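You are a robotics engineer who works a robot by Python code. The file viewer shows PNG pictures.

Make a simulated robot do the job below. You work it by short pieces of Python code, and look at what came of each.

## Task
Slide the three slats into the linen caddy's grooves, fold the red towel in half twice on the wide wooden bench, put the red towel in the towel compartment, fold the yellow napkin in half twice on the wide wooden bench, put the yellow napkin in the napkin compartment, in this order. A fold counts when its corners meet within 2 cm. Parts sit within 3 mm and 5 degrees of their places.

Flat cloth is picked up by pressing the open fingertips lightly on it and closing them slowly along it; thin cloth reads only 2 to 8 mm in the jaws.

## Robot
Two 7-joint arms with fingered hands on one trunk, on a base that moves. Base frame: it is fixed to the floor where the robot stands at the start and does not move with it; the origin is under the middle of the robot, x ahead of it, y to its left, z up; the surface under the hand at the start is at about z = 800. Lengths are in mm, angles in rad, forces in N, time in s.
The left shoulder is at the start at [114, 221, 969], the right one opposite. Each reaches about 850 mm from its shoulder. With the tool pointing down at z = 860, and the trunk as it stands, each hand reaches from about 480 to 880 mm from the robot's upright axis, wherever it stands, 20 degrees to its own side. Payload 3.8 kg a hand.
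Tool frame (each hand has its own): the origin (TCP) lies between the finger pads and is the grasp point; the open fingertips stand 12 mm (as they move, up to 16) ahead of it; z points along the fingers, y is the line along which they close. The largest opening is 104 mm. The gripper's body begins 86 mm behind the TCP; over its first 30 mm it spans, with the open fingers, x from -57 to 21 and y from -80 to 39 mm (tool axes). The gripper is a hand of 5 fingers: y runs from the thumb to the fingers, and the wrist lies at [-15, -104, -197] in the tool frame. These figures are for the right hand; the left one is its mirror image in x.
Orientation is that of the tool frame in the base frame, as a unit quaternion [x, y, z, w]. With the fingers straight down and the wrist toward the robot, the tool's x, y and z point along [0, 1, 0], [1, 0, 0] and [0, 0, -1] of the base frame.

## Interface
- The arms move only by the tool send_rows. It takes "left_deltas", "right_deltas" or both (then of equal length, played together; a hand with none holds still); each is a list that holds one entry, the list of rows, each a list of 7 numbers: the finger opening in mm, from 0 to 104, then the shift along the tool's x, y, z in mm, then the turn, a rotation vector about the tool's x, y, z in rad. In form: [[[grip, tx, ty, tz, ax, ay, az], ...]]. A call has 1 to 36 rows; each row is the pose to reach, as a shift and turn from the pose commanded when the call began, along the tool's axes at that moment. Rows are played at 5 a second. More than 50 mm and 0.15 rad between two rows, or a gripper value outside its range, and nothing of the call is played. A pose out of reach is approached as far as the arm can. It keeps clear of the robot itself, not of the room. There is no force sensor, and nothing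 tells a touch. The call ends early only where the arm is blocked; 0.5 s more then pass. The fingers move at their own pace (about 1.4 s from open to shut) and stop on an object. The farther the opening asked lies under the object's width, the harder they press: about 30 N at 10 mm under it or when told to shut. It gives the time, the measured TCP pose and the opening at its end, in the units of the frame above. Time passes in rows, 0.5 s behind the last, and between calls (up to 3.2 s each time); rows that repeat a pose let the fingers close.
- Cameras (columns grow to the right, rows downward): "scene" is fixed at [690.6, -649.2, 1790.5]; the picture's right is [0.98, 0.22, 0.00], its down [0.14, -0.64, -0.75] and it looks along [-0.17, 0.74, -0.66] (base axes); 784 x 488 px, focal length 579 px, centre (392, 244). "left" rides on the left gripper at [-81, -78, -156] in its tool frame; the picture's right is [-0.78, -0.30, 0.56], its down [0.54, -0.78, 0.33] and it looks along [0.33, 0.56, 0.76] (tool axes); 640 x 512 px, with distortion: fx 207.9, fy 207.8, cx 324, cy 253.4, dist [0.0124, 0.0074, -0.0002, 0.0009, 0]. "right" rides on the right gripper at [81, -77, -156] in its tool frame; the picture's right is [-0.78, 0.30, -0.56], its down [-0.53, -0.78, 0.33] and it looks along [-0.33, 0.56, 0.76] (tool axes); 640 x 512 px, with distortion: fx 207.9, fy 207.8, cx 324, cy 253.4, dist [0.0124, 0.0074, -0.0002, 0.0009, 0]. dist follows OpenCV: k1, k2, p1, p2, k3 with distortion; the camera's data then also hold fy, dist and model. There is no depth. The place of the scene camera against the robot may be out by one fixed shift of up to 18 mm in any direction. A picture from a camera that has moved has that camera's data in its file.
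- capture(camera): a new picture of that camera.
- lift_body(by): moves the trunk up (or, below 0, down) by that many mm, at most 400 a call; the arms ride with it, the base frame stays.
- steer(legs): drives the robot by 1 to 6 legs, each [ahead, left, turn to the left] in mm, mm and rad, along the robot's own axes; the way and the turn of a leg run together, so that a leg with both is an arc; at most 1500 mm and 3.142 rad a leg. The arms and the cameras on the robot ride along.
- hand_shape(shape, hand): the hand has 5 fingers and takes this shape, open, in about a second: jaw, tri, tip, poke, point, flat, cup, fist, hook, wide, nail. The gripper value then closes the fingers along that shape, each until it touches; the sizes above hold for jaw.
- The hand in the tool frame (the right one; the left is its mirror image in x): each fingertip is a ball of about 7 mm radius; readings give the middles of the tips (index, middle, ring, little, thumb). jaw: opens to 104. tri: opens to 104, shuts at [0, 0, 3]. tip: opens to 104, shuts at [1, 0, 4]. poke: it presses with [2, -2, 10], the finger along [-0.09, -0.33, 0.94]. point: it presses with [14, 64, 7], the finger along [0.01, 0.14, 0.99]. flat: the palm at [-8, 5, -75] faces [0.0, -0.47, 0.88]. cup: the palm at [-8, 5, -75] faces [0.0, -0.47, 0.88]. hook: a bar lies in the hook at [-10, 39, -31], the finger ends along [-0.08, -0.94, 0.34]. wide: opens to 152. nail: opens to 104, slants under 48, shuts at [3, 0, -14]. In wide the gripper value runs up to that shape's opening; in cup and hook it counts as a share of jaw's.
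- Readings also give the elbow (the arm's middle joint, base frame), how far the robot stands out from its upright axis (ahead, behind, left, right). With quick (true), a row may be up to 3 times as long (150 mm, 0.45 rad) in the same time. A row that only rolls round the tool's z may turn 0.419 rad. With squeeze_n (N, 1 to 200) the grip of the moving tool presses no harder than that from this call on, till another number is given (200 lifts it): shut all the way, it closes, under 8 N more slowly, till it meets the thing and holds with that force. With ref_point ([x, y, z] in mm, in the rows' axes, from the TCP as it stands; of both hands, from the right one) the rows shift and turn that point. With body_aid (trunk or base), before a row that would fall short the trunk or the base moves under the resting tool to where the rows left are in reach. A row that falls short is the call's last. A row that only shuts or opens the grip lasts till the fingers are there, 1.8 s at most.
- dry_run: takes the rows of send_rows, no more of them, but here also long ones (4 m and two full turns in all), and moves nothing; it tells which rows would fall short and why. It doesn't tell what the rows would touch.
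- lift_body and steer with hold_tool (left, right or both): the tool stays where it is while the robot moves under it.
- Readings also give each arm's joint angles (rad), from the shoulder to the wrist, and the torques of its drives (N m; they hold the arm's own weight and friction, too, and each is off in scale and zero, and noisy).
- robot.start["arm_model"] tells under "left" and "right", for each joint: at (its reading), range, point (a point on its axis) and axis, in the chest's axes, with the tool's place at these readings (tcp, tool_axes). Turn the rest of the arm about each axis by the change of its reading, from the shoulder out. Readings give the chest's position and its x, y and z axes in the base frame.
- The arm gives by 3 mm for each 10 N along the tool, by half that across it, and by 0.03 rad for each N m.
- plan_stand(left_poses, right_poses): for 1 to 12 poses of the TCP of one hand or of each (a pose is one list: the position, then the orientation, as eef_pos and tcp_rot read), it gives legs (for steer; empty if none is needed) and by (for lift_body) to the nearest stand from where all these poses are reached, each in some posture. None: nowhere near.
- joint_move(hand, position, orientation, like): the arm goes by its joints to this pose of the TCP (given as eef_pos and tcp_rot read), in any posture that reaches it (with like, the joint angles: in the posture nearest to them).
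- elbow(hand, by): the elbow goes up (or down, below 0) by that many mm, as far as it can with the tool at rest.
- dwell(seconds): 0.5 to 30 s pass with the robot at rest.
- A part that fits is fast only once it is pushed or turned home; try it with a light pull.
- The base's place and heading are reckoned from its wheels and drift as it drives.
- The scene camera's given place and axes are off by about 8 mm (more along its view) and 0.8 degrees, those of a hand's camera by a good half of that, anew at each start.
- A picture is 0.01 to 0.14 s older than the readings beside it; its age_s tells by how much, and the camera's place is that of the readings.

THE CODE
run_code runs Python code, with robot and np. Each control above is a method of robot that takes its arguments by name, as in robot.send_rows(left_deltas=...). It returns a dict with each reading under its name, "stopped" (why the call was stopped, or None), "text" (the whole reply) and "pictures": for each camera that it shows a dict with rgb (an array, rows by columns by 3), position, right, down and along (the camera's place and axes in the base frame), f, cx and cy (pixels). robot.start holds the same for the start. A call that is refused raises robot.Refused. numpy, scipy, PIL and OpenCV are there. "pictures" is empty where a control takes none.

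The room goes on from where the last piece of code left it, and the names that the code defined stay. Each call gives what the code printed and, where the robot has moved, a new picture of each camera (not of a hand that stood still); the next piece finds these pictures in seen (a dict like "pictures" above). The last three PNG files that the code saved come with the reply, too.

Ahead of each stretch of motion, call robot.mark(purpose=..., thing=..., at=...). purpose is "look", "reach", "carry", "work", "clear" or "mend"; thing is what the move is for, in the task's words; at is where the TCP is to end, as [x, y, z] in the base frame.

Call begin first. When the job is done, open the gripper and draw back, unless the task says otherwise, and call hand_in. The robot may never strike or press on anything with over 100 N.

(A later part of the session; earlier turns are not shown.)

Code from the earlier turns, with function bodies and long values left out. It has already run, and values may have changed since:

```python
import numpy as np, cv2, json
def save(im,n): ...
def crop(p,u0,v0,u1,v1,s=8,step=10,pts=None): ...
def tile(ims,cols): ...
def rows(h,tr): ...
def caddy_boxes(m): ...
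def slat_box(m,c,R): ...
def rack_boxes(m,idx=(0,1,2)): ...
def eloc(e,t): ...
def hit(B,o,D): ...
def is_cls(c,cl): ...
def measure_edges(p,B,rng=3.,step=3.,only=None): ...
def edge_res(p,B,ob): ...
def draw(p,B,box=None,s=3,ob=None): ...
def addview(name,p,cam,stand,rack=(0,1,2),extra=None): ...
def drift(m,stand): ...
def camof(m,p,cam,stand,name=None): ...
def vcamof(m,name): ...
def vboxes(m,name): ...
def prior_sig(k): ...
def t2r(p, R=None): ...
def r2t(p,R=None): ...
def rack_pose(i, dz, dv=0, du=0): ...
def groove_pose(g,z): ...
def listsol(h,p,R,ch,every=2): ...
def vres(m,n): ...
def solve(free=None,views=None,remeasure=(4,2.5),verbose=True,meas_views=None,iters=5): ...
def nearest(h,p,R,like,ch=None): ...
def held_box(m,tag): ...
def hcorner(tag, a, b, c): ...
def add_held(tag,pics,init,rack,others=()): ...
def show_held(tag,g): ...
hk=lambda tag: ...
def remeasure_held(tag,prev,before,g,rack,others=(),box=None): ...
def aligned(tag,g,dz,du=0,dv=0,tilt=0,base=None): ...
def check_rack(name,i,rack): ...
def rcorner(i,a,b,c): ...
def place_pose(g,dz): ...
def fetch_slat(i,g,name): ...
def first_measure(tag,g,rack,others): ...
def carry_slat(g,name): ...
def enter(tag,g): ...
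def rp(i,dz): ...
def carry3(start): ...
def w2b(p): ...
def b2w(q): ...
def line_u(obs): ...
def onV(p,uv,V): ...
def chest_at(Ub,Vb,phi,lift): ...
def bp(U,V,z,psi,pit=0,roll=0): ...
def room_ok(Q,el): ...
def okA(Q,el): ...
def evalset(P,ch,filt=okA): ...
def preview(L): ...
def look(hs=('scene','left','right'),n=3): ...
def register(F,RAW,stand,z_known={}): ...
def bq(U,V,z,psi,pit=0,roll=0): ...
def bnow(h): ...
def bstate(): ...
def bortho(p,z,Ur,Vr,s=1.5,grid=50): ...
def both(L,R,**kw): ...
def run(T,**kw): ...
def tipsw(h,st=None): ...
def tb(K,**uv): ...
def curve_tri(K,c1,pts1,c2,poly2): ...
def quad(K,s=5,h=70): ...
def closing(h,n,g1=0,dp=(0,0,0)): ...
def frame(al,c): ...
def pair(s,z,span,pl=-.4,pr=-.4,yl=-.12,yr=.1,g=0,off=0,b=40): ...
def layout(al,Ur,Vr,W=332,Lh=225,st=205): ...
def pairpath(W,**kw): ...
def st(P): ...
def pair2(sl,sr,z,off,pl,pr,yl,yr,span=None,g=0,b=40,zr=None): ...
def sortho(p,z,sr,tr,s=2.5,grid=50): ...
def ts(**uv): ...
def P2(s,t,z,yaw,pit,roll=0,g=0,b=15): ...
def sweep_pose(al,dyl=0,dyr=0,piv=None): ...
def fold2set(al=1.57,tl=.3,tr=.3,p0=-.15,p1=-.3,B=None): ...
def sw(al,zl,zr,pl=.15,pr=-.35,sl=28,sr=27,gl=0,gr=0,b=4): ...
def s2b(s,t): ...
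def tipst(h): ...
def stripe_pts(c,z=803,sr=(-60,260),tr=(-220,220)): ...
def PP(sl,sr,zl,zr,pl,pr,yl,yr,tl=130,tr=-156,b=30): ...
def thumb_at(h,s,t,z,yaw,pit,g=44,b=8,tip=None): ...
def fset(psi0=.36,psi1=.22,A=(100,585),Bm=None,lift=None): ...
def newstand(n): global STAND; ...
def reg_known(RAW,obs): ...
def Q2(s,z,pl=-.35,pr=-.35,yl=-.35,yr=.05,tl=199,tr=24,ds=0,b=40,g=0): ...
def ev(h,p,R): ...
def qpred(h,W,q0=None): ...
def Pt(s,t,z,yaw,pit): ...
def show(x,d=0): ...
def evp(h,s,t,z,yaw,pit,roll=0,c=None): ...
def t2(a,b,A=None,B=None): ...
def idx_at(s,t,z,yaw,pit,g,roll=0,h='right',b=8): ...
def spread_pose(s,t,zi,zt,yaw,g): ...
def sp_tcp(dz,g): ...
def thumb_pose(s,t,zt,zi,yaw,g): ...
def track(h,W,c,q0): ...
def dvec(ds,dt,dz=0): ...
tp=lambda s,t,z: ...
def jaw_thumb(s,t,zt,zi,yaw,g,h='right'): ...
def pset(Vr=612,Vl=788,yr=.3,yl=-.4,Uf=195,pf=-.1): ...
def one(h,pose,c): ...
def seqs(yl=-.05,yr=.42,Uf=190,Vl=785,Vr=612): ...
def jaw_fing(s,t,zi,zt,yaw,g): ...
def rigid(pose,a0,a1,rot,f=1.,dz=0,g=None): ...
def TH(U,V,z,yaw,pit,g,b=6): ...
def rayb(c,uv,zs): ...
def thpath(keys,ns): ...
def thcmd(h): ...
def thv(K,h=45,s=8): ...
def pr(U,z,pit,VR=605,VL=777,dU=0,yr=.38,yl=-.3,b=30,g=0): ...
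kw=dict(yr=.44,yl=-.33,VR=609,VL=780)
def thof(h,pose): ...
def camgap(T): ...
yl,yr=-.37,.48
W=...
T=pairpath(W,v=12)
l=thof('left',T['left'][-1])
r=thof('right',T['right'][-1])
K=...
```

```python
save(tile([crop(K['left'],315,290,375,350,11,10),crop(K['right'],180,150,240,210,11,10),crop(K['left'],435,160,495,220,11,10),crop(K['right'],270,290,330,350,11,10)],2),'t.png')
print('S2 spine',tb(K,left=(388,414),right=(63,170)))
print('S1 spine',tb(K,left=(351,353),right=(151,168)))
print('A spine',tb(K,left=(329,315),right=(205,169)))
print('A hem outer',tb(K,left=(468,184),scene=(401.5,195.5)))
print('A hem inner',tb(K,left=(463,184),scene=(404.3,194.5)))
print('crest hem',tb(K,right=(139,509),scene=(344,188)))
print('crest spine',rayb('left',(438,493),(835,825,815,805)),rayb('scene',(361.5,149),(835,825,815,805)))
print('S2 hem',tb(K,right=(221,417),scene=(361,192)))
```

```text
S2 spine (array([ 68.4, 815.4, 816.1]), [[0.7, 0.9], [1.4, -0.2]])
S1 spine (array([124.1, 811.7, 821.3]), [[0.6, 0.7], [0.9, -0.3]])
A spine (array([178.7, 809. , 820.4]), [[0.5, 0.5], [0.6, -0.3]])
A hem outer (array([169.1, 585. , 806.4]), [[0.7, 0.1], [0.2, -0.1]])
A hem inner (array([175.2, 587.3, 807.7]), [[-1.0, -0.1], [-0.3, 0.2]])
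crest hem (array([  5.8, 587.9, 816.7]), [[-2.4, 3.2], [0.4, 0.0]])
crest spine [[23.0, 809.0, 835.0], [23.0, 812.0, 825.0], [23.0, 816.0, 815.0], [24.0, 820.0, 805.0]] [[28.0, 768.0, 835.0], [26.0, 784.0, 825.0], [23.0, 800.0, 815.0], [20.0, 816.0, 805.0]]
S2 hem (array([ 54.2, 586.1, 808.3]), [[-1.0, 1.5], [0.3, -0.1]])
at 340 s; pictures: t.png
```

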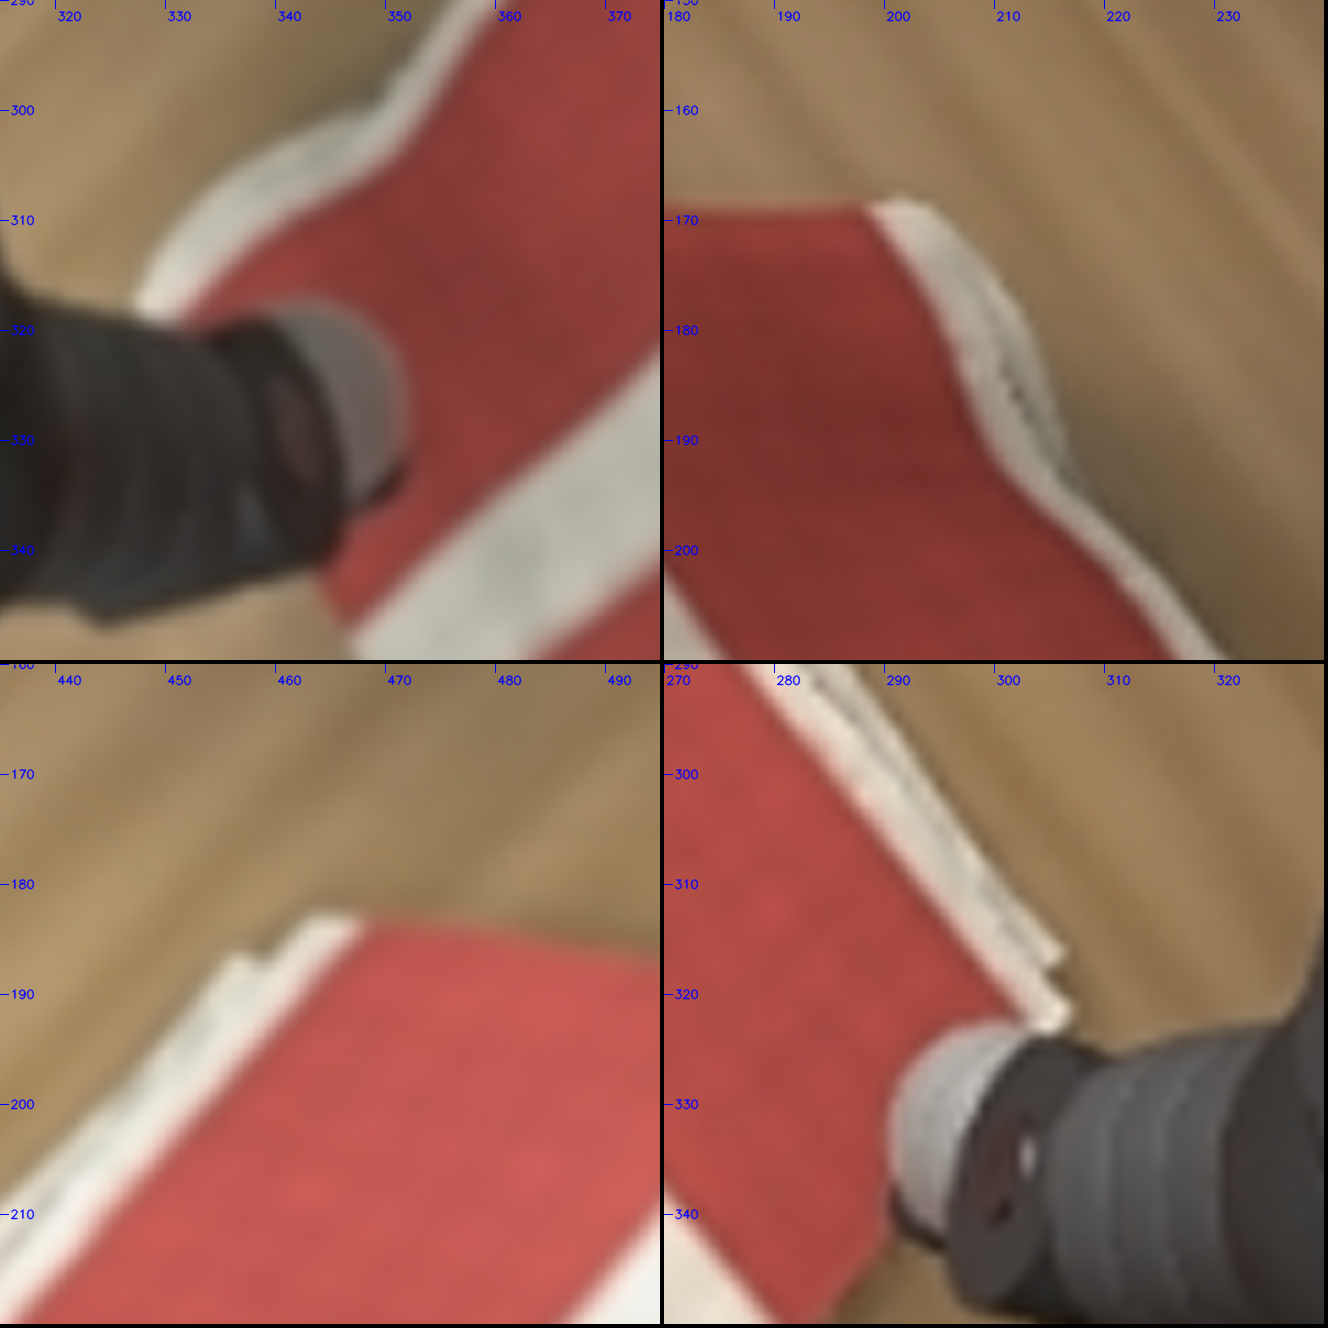

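```python
def FI(U,V,z,yaw,pit,g,b=10):
    p,R=bq(U,V,z,yaw,pit);return (p-R@np.array([0,g/2+7,3.7]),R,g,b)
yl,yr=-.34,.44
W=[(FI(90,755,905,yl,-.4,70,25),FI(82,650,900,yr,-.4,70,25)),(FI(56,753,865,yl,-.5,76,20),FI(52,652,862,yr,-.5,76,20)),(FI(56,753,812,yl,-.5,76),FI(52,652,809.5,yr,-.5,76))]
T=pairpath(W,v=24,ramp=2.5)
print(len(T['left']),camgap(T))
for h in T:
    print([thof(h,p).round().tolist() for p in T[h]])
    for q,e in qpred(h,T[h][::3]+T[h][-1:]): print(q,e)
```

```text
12 88.12901988004947
[[113.0, 787.0, 873.0], [101.0, 787.0, 873.0], [80.0, 785.0, 873.0], [59.0, 784.0, 873.0], [38.0, 783.0, 873.0], [17.0, 781.0, 866.0], [0.0, 780.0, 850.0], [-13.0, 780.0, 830.0], [-19.0, 780.0, 809.0], [-19.0, 780.0, 787.0], [-19.0, 780.0, 774.0], [-19.0, 780.0, 769.0]]
[ 1.74  0.79 -1.81  1.28  1.99 -0.52 -0.45] [-306.  859. 1122.]
[ 1.77  1.03 -1.86  1.6   1.85 -0.36 -0.32] [-368.  887. 1126.]
[ 1.74  1.24 -1.93  1.85  1.82 -0.15 -0.38] [-431.  899. 1118.]
[ 1.91  1.16 -2.36  1.81  1.38  0.21  0.08] [-412.  897. 1130.]
[ 1.88  1.12 -2.4   1.77  1.44  0.27  0.04] [-401.  895. 1128.]
[[112.0, 598.0, 871.0], [99.0, 601.0, 870.0], [77.0, 605.0, 870.0], [55.0, 609.0, 869.0], [33.0, 613.0, 869.0], [12.0, 616.0, 861.0], [-4.0, 617.0, 845.0], [-14.0, 618.0, 828.0], [-20.0, 618.0, 806.0], [-20.0, 618.0, 784.0], [-20.0, 618.0, 771.0], [-20.0, 618.0, 767.0]]
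[ 1.55  0.36 -1.56  1.55  0.58 -1.13  1.26] [ -23.  209. 1076.]
[ 1.55  0.35 -1.63  1.74  0.41 -1.28  1.48] [ -24.  214. 1074.]
[ 1.52  0.27 -1.75  1.86  0.19 -1.45  1.7 ] [ -29.  235. 1061.]
[ 1.43  0.21 -1.88  1.79  0.03 -1.46  1.83] [ -39.  247. 1033.]
[ 1.4   0.21 -1.89  1.75 -0.01 -1.44  1.84] [ -43.  249. 1023.]
at 340 s; pictures: none, as the robot has not moved
```

```python
robot.mark(purpose='reach',thing='red towel',at=[270,720,795])
run(T)
for h in ('left','right'): print(h,w2b(tipsw(h)).round(1).tolist())
K=look(n=3)
quad(K)
```

```text
left pos [264.7 799.5 793.7] err [ 0. -1.  0.] rot err [-0.004, -0.003, 0.002] grip 75.0 q [0.925, 1.218, -1.237, 1.778, 2.164, -0.103, -0.986] elbow [-217.7, 875.7, 1041.6]
right pos [273.6 666.6 792.1] err [-1.8 -2.   0.9] rot err [0.003, -0.002, 0.001] grip 77.9 q [1.363, 0.216, -1.861, 1.761, -0.038, -1.447, 1.815] elbow [258.7, 277.9, 1016.0]
chest [-133.9, 376.5, 1134.3] bow 0.162 base [-150.5, 371.4, 0.436] t 342.6
left [[53.9, 746.3, 811.9], [59.7, 763.4, 811.3], [63.8, 777.9, 814.7], [64.0, 795.0, 829.1], [-18.5, 778.5, 768.8]]
right [[47.3, 655.3, 810.4], [54.6, 640.5, 810.8], [60.7, 624.6, 813.4], [61.2, 609.1, 826.9], [-22.6, 616.0, 767.5]]
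at 343 s; pictures: scene, right, left, t.png
```

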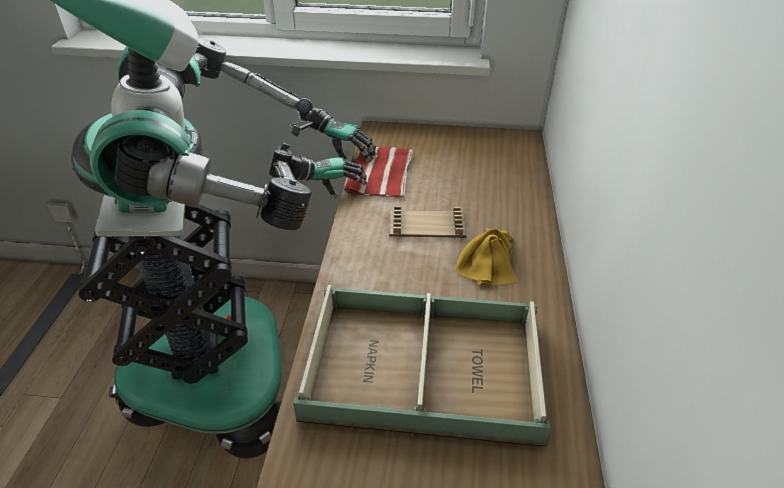

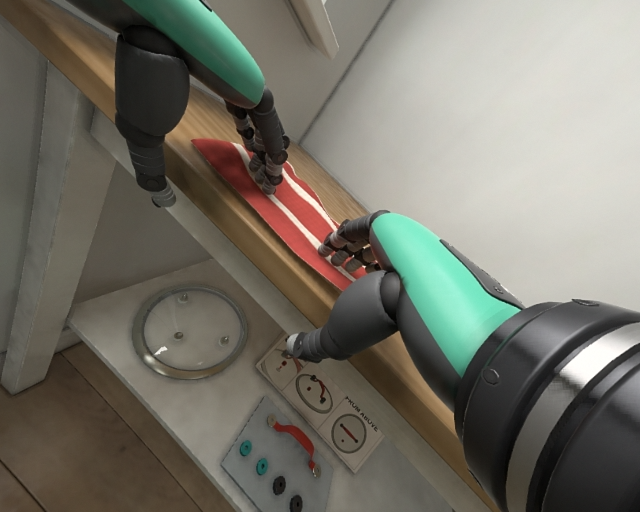

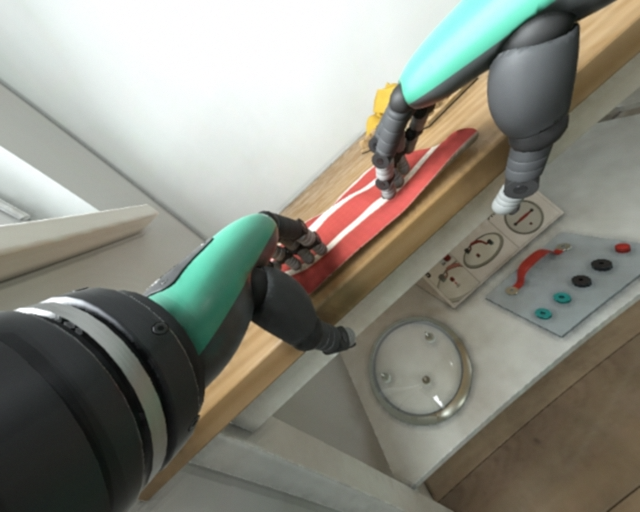

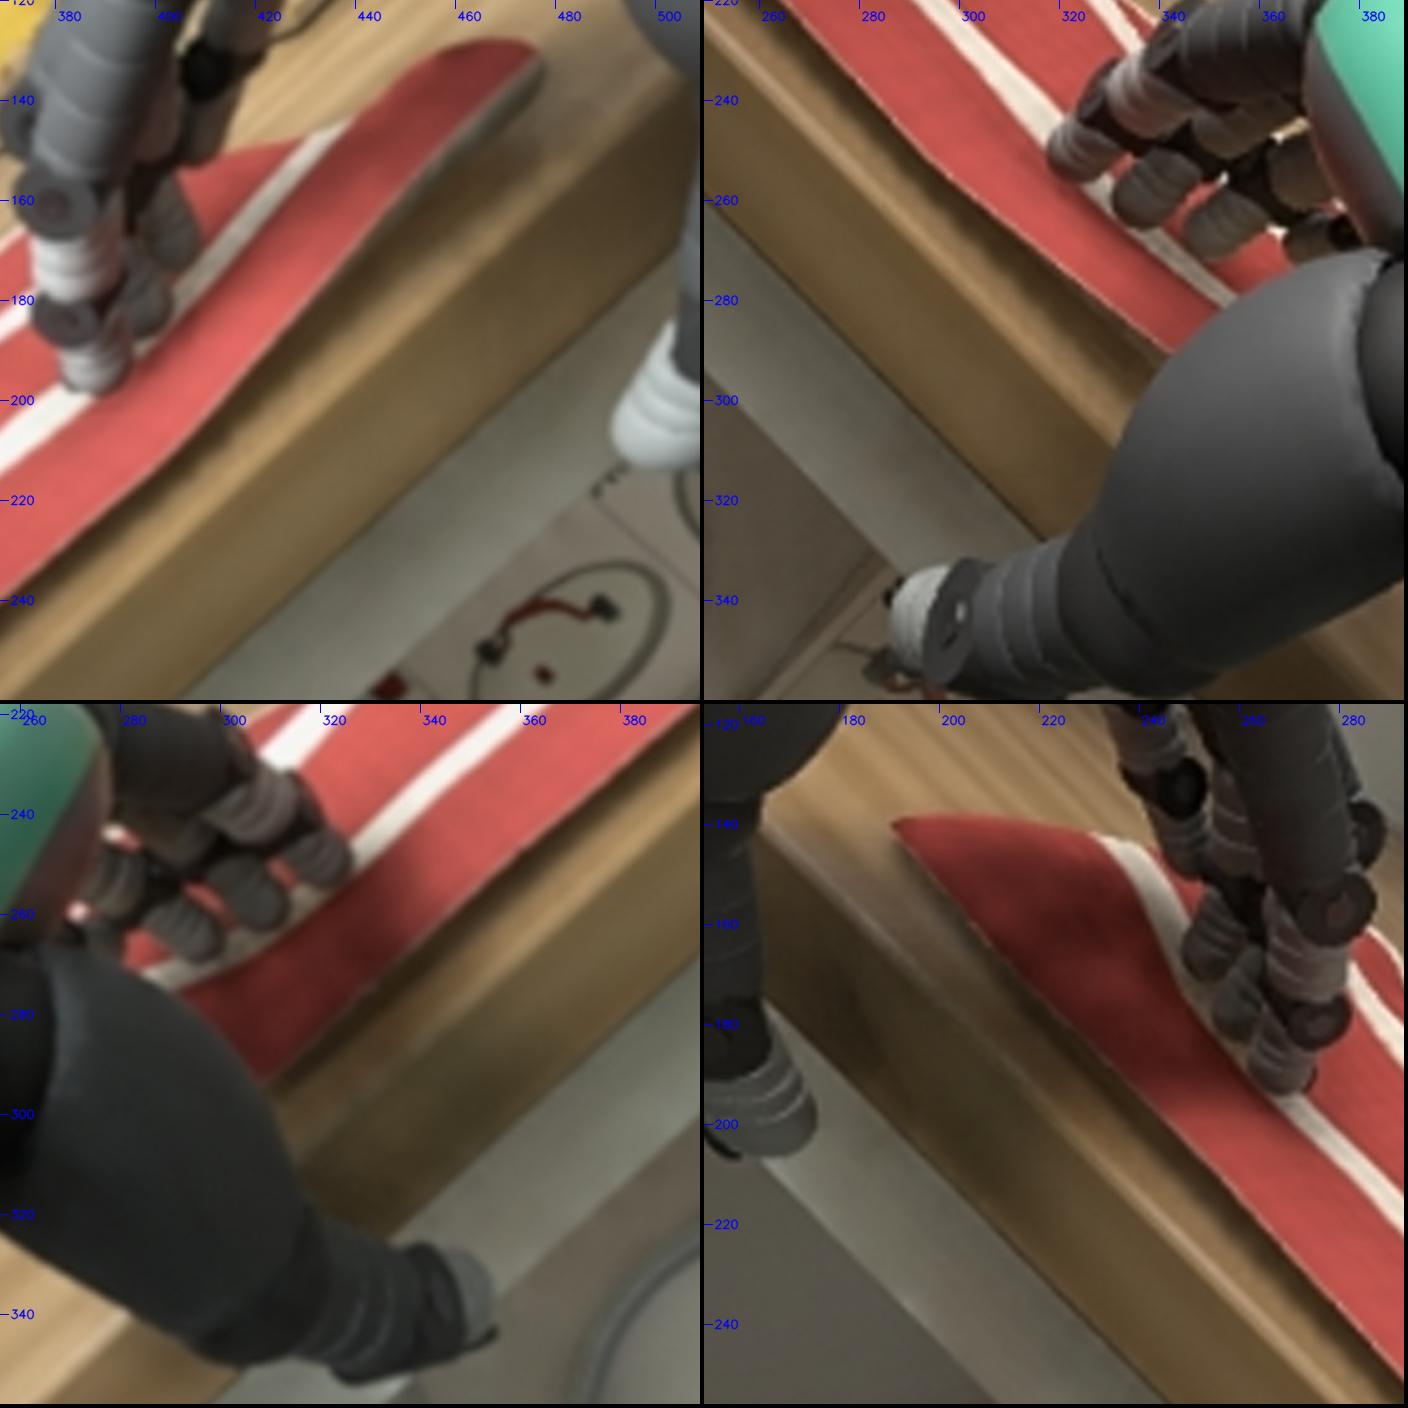

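```python
robot.mark(purpose='work',thing='red towel',at=[237,716,792])
K0=look(('scene',),n=5)
def fpath(keys,ns):
    out=[]
    for a,b,n in zip(keys[:-1],keys[1:],ns):
        for i in range(n):
            out.append(FI(*(np.array(a,float)+(np.array(b,float)-np.array(a,float))*(i+1)/n))[:3])
    return out
T=dict(left=fpath([(56,753,812,yl,-.5,76),(56,753,810,yl,-.5,76),(38,753,810,yl,-.5,76)],[1,4]),right=fpath([(52,652,809.5,yr,-.5,76),(52,652,808.3,yr,-.5,76),(37,652,808.3,yr,-.5,76)],[1,4]))
run(T)
for h in ('left','right'): print(h,w2b(tipsw(h)).round(1).tolist())
K=look(n=5)
save(np.vstack([crop(k['scene'],330,143,420,203,12,5) for k in (K0,K)]),'b.png')
quad(K)
```

```text
left pos [245.5 798.1 791.7] err [-1.3 -0.6  0. ] rot err [-0.002, -0.004, 0.006] grip 75.1 q [0.799, 1.262, -1.131, 1.829, 2.203, -0.099, -1.051] elbow [-236.6, 870.2, 1044.4]
right pos [257.6 667.  792.2] err [-2.9 -0.1  2.2] rot err [0.004, -0.004, -0.001] grip 78.3 q [1.346, 0.202, -1.864, 1.782, -0.052, -1.487, 1.815] elbow [247.0, 281.0, 1010.2]
chest [-133.9, 376.5, 1134.2] bow 0.162 base [-150.5, 371.4, 0.436] t 344.0
left [[34.7, 746.9, 809.9], [40.4, 764.1, 809.3], [44.5, 778.5, 812.8], [44.6, 795.6, 827.2], [-37.8, 778.9, 766.8]]
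right [[31.5, 657.2, 810.6], [38.7, 642.3, 811.0], [44.8, 626.4, 813.6], [45.2, 610.9, 827.1], [-38.5, 618.1, 767.5]]
at 344 s; pictures: scene, right, left, b.png, t.png
```

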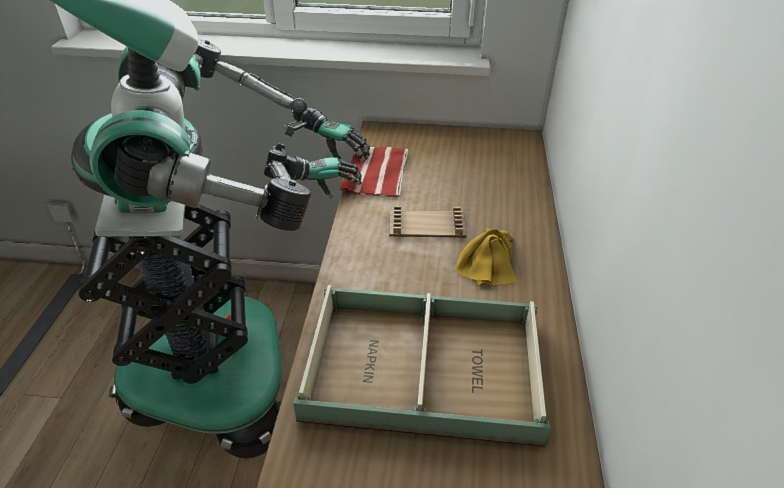

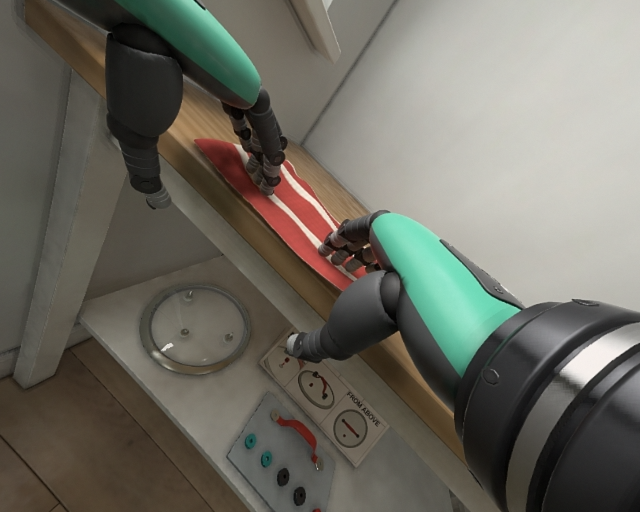

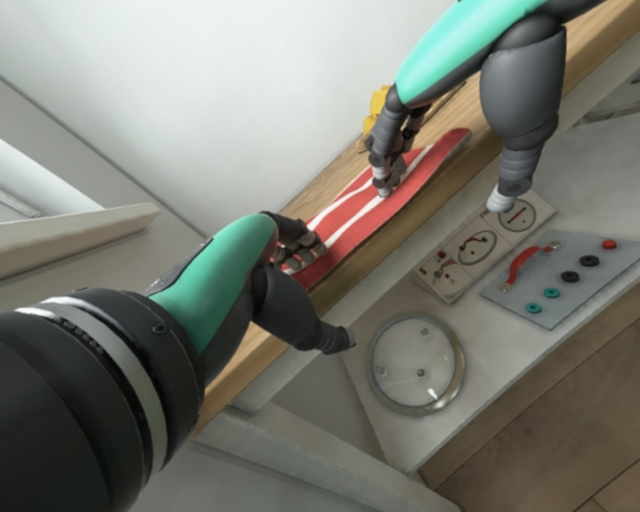

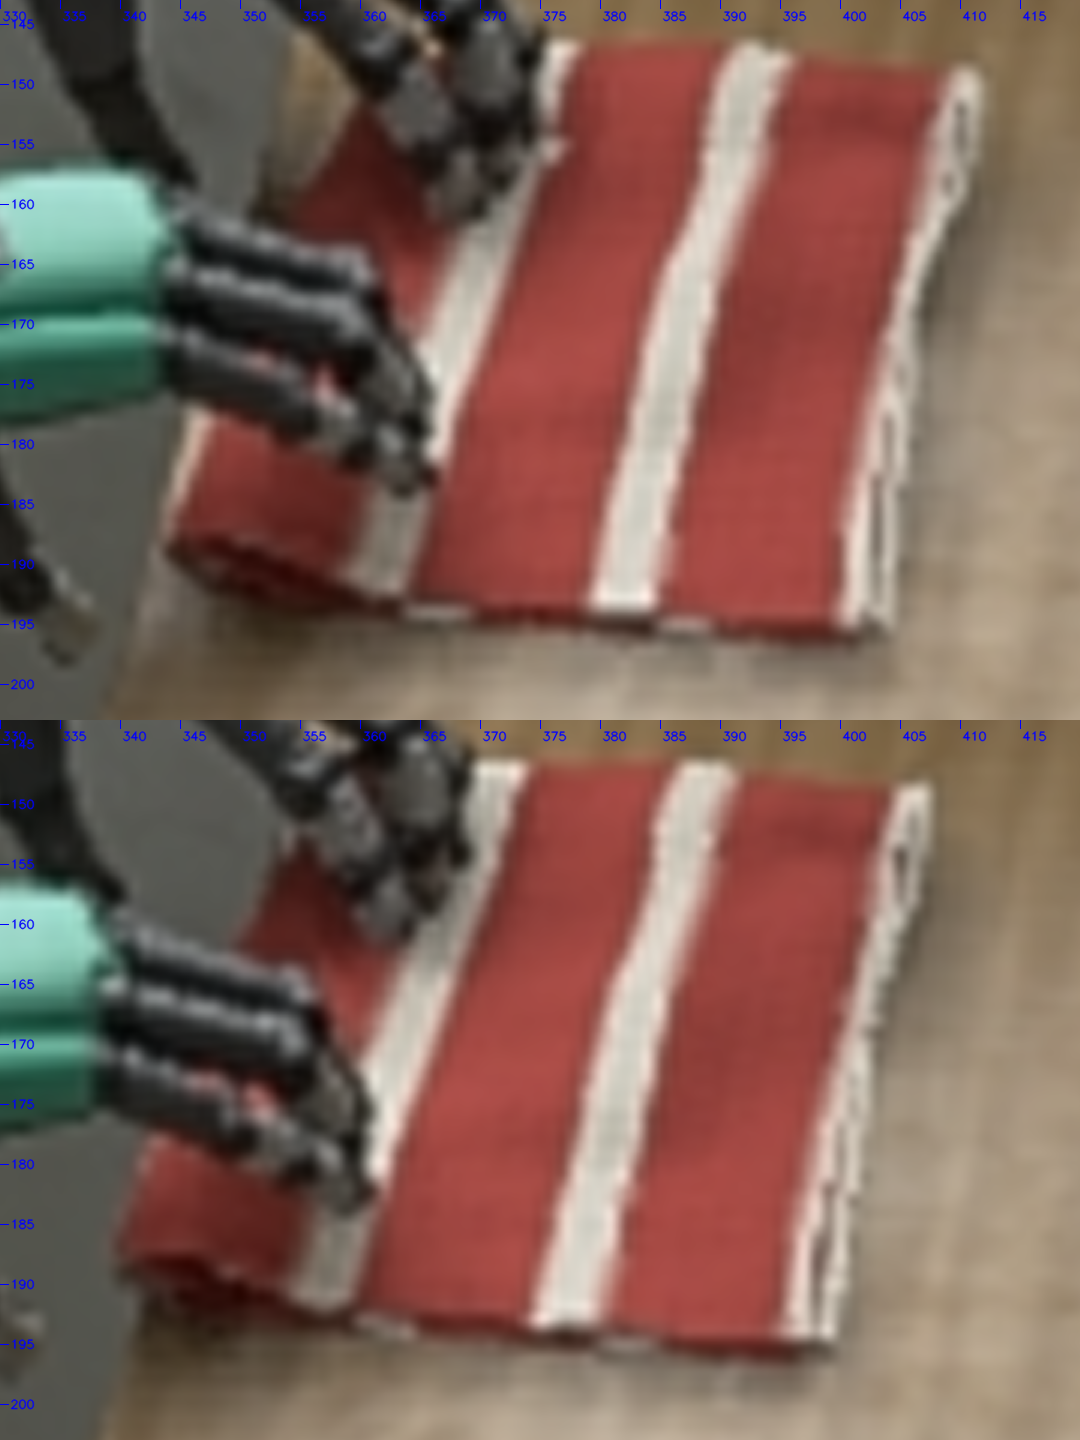

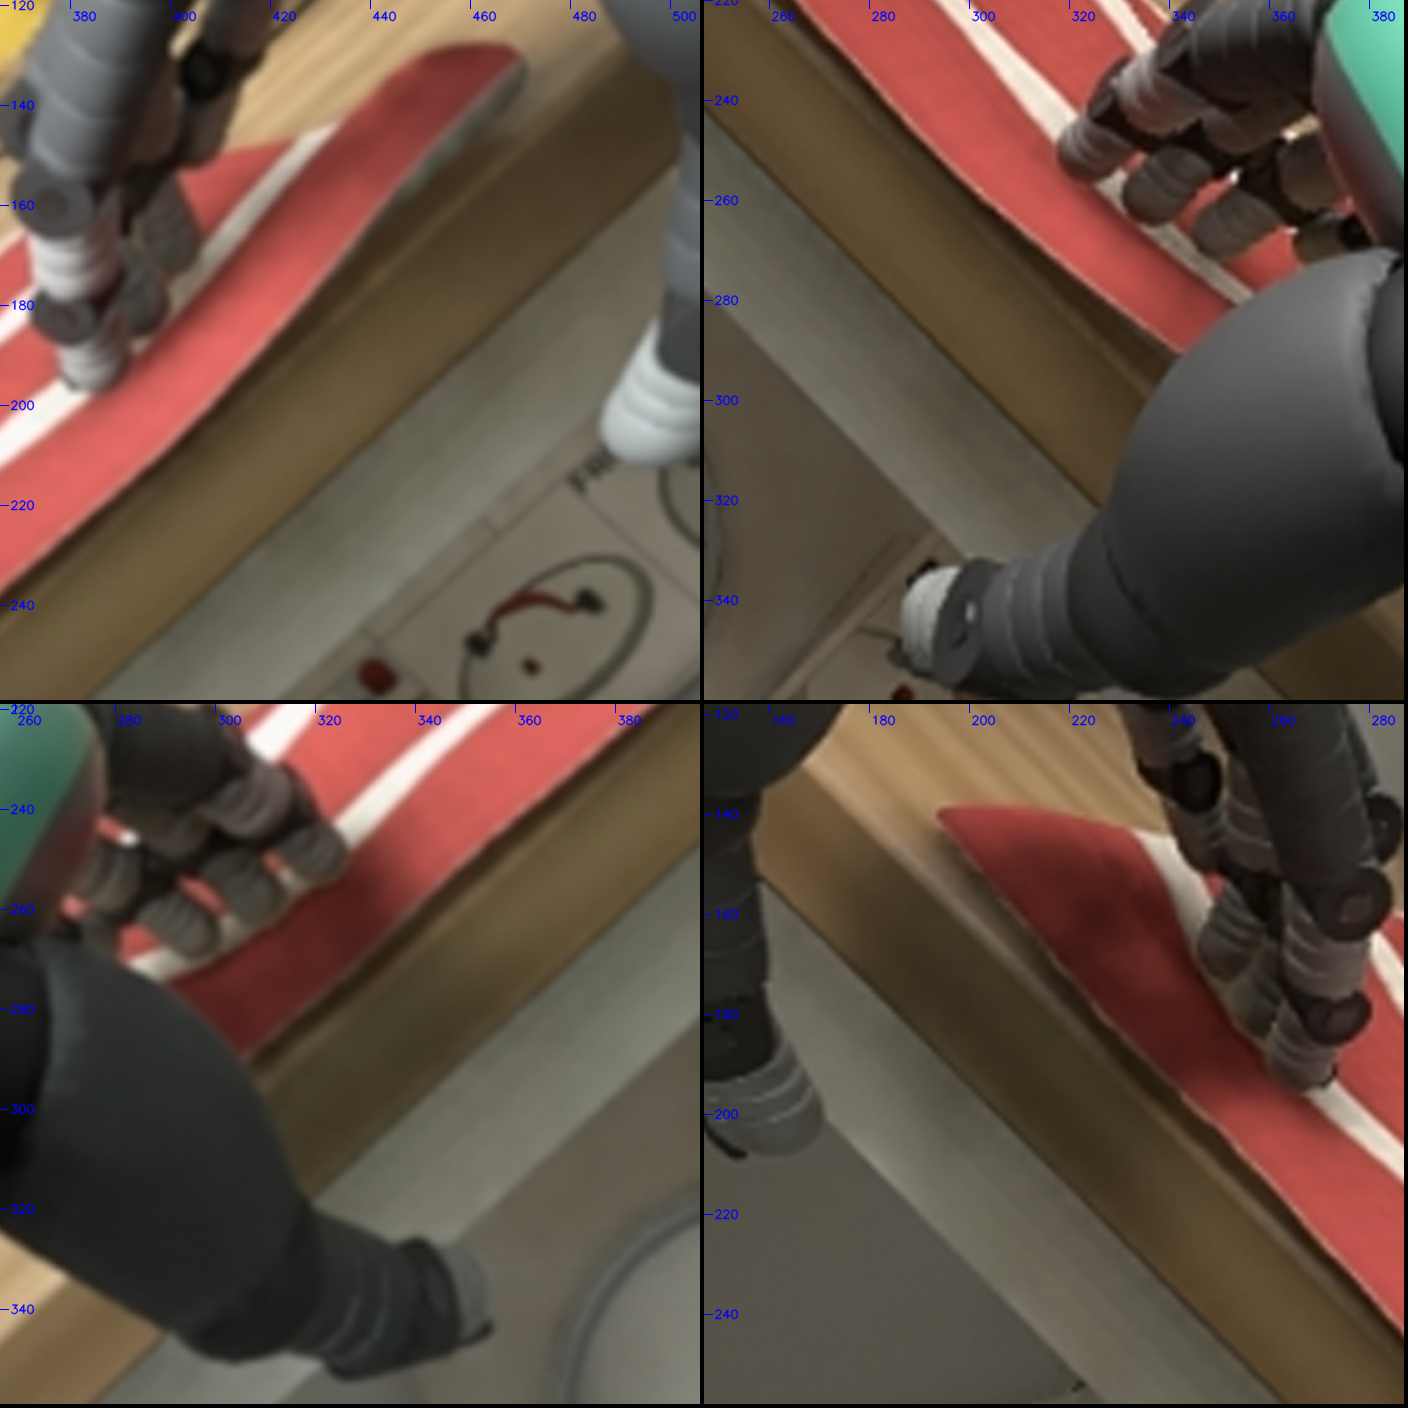

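```python
T=dict(left=fpath([(38,753,810,yl,-.5,76),(35,753,808.5,yl,-.5,76),(4,753,808.5,yl,-.5,76),(4,753,824,yl,-.58,80)],[1,7,2]),
       right=fpath([(37,652,808.3,yr,-.5,76),(35,652,808.3,yr,-.5,76),(11,652,808.3,yr,-.5,76),(11,652,824,yr,-.58,80)],[1,7,2]))
l=thof('left',T['left'][-1]);r=thof('right',T['right'][-1]);print(l,r)
T['left']+=thpath([(*l,yl,-.58,80),(-26,778,772,yl,-.62,86)],[4]);T['right']+=thpath([(*r,yr,-.58,80),(-26,620,771,yr,-.62,86)],[4])
print(camgap(T))
for h in T:
    for q,e in qpred(h,T[h][::3]+T[h][-1:]): print(q,e)
run(T)
for h in ('left','right'): print(h,w2b(tipsw(h)).round(1).tolist())
K=look(n=5)
save(crop(K['scene'],320,135,410,205,14,5),'b.png')
thv(K,60,6)
```

```text
[-70.91 779.5  773.02] [-60.89 618.16 773.02]
90.80651941680317
[ 0.85  1.27 -1.19  1.82  2.38 -0.1  -1.22] [-471.  888. 1048.]
[ 0.75  1.3  -1.11  1.86  2.44 -0.09 -1.29] [-484.  888. 1050.]
[ 0.63  1.33 -1.    1.9   2.49 -0.09 -1.36] [-496.  887. 1052.]
[ 0.24  1.29 -0.58  1.92  2.65 -0.14 -1.59] [-518.  877. 1032.]
[ 0.39  1.18 -0.67  1.82  2.39 -0.17 -1.36] [-494.  871. 1008.]
[ 0.47  1.15 -0.73  1.79  2.43 -0.17 -1.4 ] [-484.  871. 1005.]
[ 1.34  0.2  -1.86  1.77 -0.05 -1.48  1.81] [ -50.  248. 1009.]
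[ 1.35  0.18 -1.88  1.79 -0.04 -1.51  1.83] [ -50.  253. 1012.]
[ 1.36  0.16 -1.9   1.8  -0.03 -1.54  1.85] [ -51.  258. 1014.]
[ 1.37  0.15 -1.93  1.82 -0.1  -1.59  1.89] [ -51.  262. 1015.]
[ 1.41  0.17 -1.95  1.78 -0.11 -1.53  1.91] [ -47.  258. 1024.]
[ 1.39  0.18 -1.94  1.76 -0.13 -1.51  1.9 ] [ -47.  254. 1021.]
left pos [259.1 797.3 801.7] err [ 0.2 -0.7 -1.9] rot err [-0.002, 0.005, 0.001] grip 85.8 q [0.452, 1.15, -0.714, 1.799, 2.325, -0.168, -1.299] elbow [-246.4, 858.1, 1003.4]
right pos [268.3 672.  803.6] err [-1.9  1.6  1. ] rot err [-0.002, -0.002, -0.003] grip 84.8 q [1.363, 0.19, -1.909, 1.772, -0.157, -1.518, 1.868] elbow [251.6, 285.6, 1013.8]
chest [-133.6, 376.6, 1133.8] bow 0.163 base [-150.4, 371.4, 0.436] t 347.2
left [[49.7, 744.5, 826.9], [55.5, 759.9, 827.4], [59.3, 776.2, 829.5], [54.8, 793.3, 842.3], [-24.9, 778.0, 769.4]]
right [[43.9, 661.0, 829.1], [51.3, 648.0, 829.5], [57.8, 630.2, 833.5], [53.1, 614.2, 842.3], [-27.6, 620.5, 770.6]]
at 347 s; pictures: scene, right, left, b.png, t.png
```

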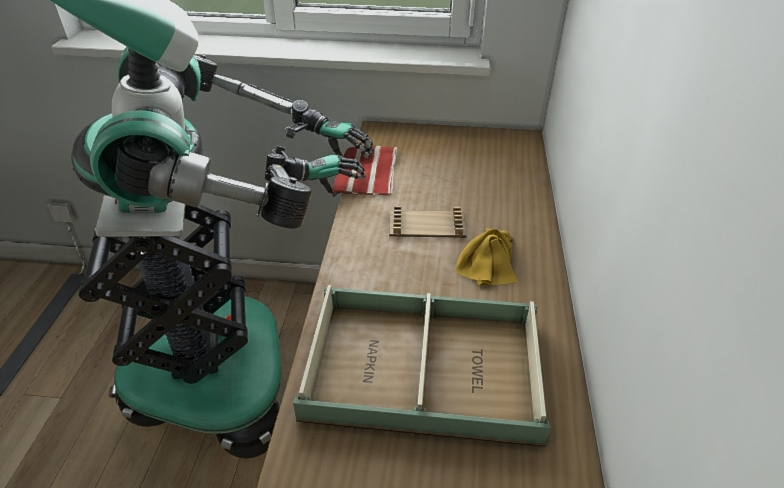

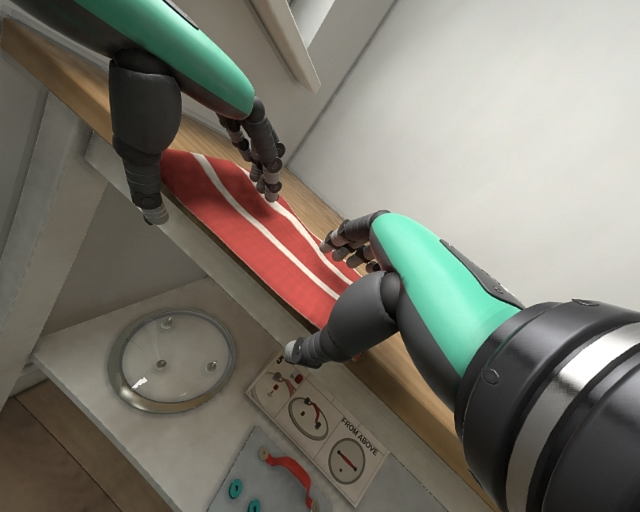

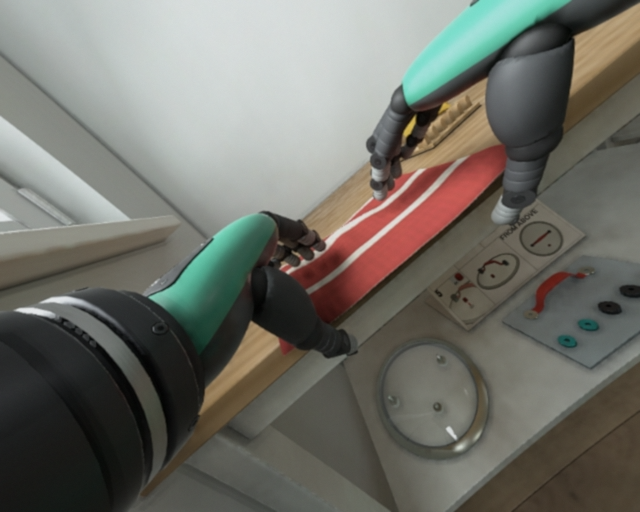

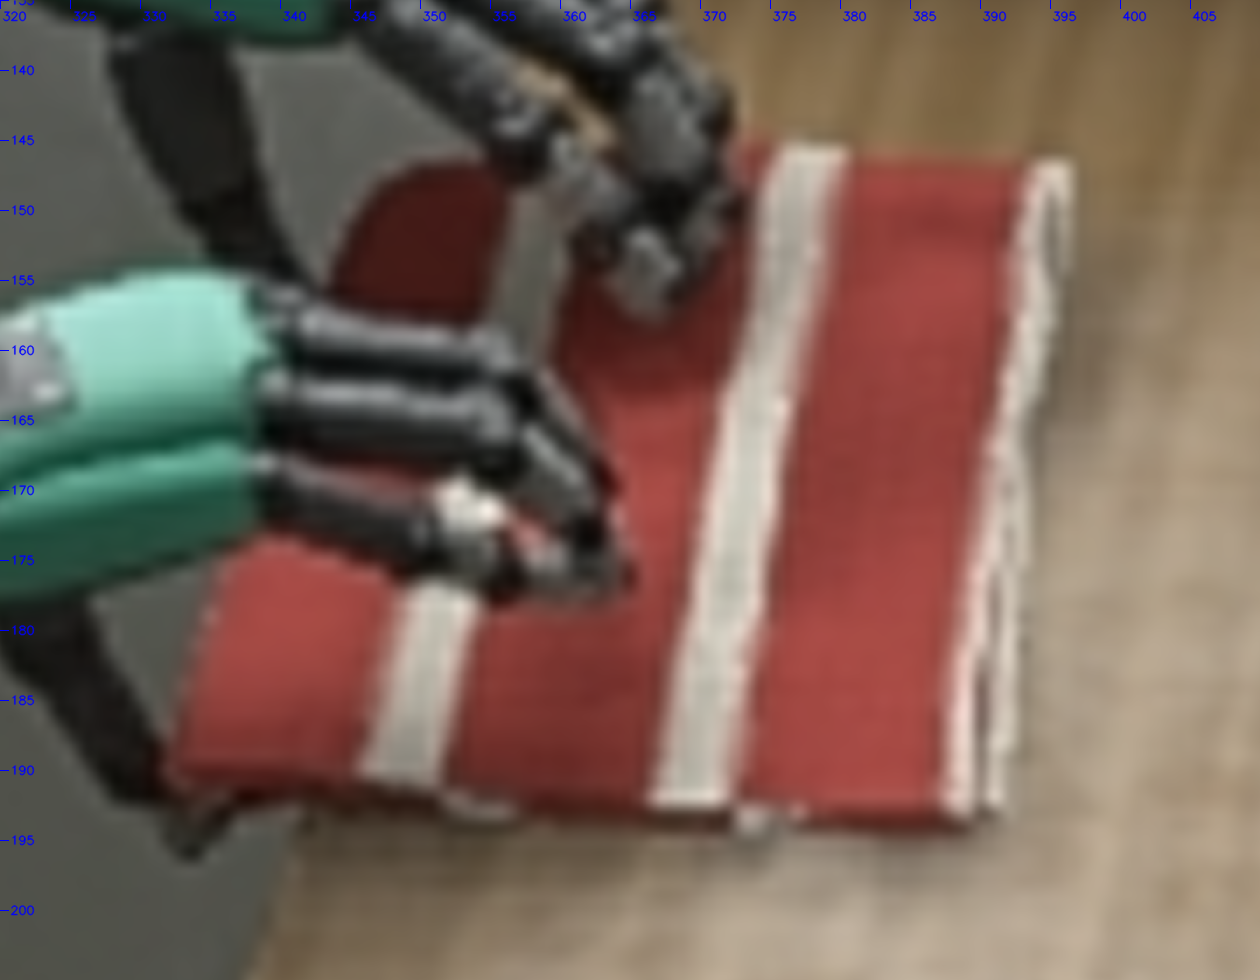

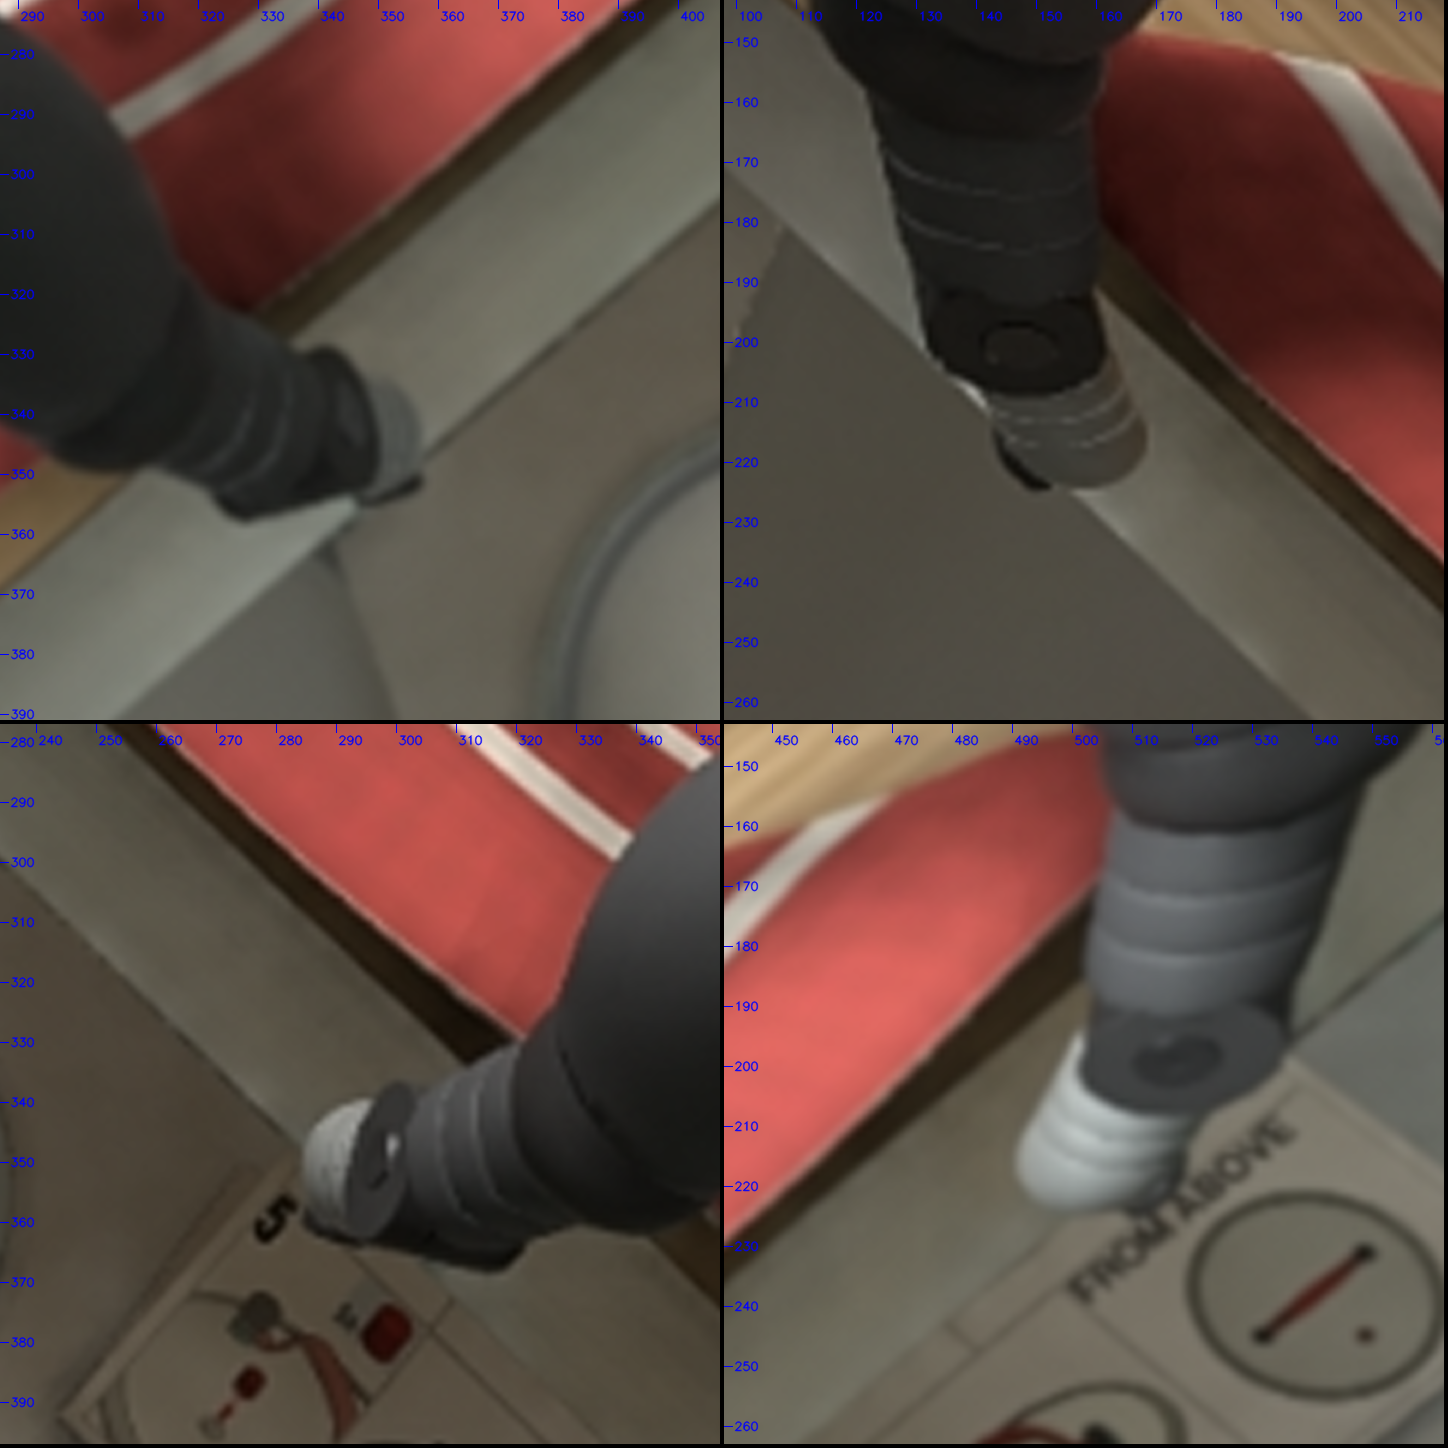

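```python
zs=(815,808,800,792)
for nm,c,uv in [('L','left',(329,322)),('L','right',(161,179)),('Ls','scene',(343.3,155)),('R','right',(321,330)),('R','left',(504,168)),('Rs','scene',(332.7,184)),('mid','scene',(335.5,174))]:
    print(nm,c,uv,rayb(c,uv,zs))
for h in ('left','right'): print(h,w2b(K[h]['position']).round(0))
```

```text
L left (329, 322) [[-55.0, 769.0, 815.0], [-43.0, 772.0, 808.0], [-31.0, 775.0, 800.0], [-18.0, 778.0, 792.0]]
L right (161, 179) [[-53.0, 760.0, 815.0], [-42.0, 772.0, 808.0], [-30.0, 785.0, 800.0], [-17.0, 799.0, 792.0]]
Ls scene (343.3, 155) [[-27.0, 760.0, 815.0], [-29.0, 770.0, 808.0], [-32.0, 783.0, 800.0], [-35.0, 795.0, 792.0]]
R right (321, 330) [[-52.0, 621.0, 815.0], [-41.0, 619.0, 808.0], [-29.0, 617.0, 800.0], [-16.0, 615.0, 792.0]]
R left (504, 168) [[-49.0, 626.0, 815.0], [-38.0, 615.0, 808.0], [-24.0, 602.0, 800.0], [-11.0, 589.0, 792.0]]
Rs scene (332.7, 184) [[-31.0, 606.0, 815.0], [-33.0, 616.0, 808.0], [-36.0, 627.0, 800.0], [-39.0, 638.0, 792.0]]
mid scene (335.5, 174) [[-32.0, 656.0, 815.0], [-35.0, 666.0, 808.0], [-37.0, 678.0, 800.0], [-40.0, 689.0, 792.0]]
left [-165.  741.  885.]
right [-163.  642.  886.]
at 347 s; pictures: none, as the robot has not moved
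```

```python
robot.mark(purpose='reach',thing='red towel',at=[252,728,820])
KL=[(-26,778,772,yl,-.62,86),(-23,778,781,yl,-.61,80),(-20,778,794,yl,-.58,64),(-14,777,808,yl,-.55,46)]
KR=[(-26,620,771,yr,-.62,86),(-21,620,780,yr,-.61,80),(-17,621,793,yr,-.58,64),(-11,622,806,yr,-.55,46)]
T=dict(left=thpath(KL,[2,3,4]),right=thpath(KR,[2,3,4]))
print(camgap(T))
run(T)
K=look(n=3)
for h in ('left','right'): print(h,w2b(tipsw(h)).round(1).tolist())
thv(K,60,6)
save(crop(K['scene'],320,135,410,205,14,5),'b.png')
```

```text
95.39039899946806
left pos [256.2 801.3 826.3] err [-0.3 -0.5  0. ] rot err [-0.004, -0.005, 0.008] grip 46.0 q [0.853, 1.293, -1.124, 1.859, 2.33, -0.106, -1.131] elbow [-236.7, 873.2, 1052.5]
right pos [270.2 666.3 825.8] err [-1.9  0.1  1.5] rot err [0.005, 0.0, -0.003] grip 42.8 q [1.4, 0.234, -1.836, 1.845, -0.049, -1.513, 1.794] elbow [261.7, 272.2, 1025.5]
chest [-133.0, 376.9, 1131.8] bow 0.165 base [-150.4, 371.4, 0.436] t 349.5
left [[32.9, 753.6, 838.7], [38.8, 769.7, 839.6], [41.8, 785.1, 842.6], [42.7, 801.2, 853.3], [-13.4, 776.1, 808.4]]
right [[30.9, 649.5, 837.6], [38.6, 633.9, 838.1], [41.6, 617.2, 840.6], [44.9, 602.6, 851.9], [-10.6, 625.1, 810.5]]
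at 350 s; pictures: scene, right, left, t.png, b.png
```

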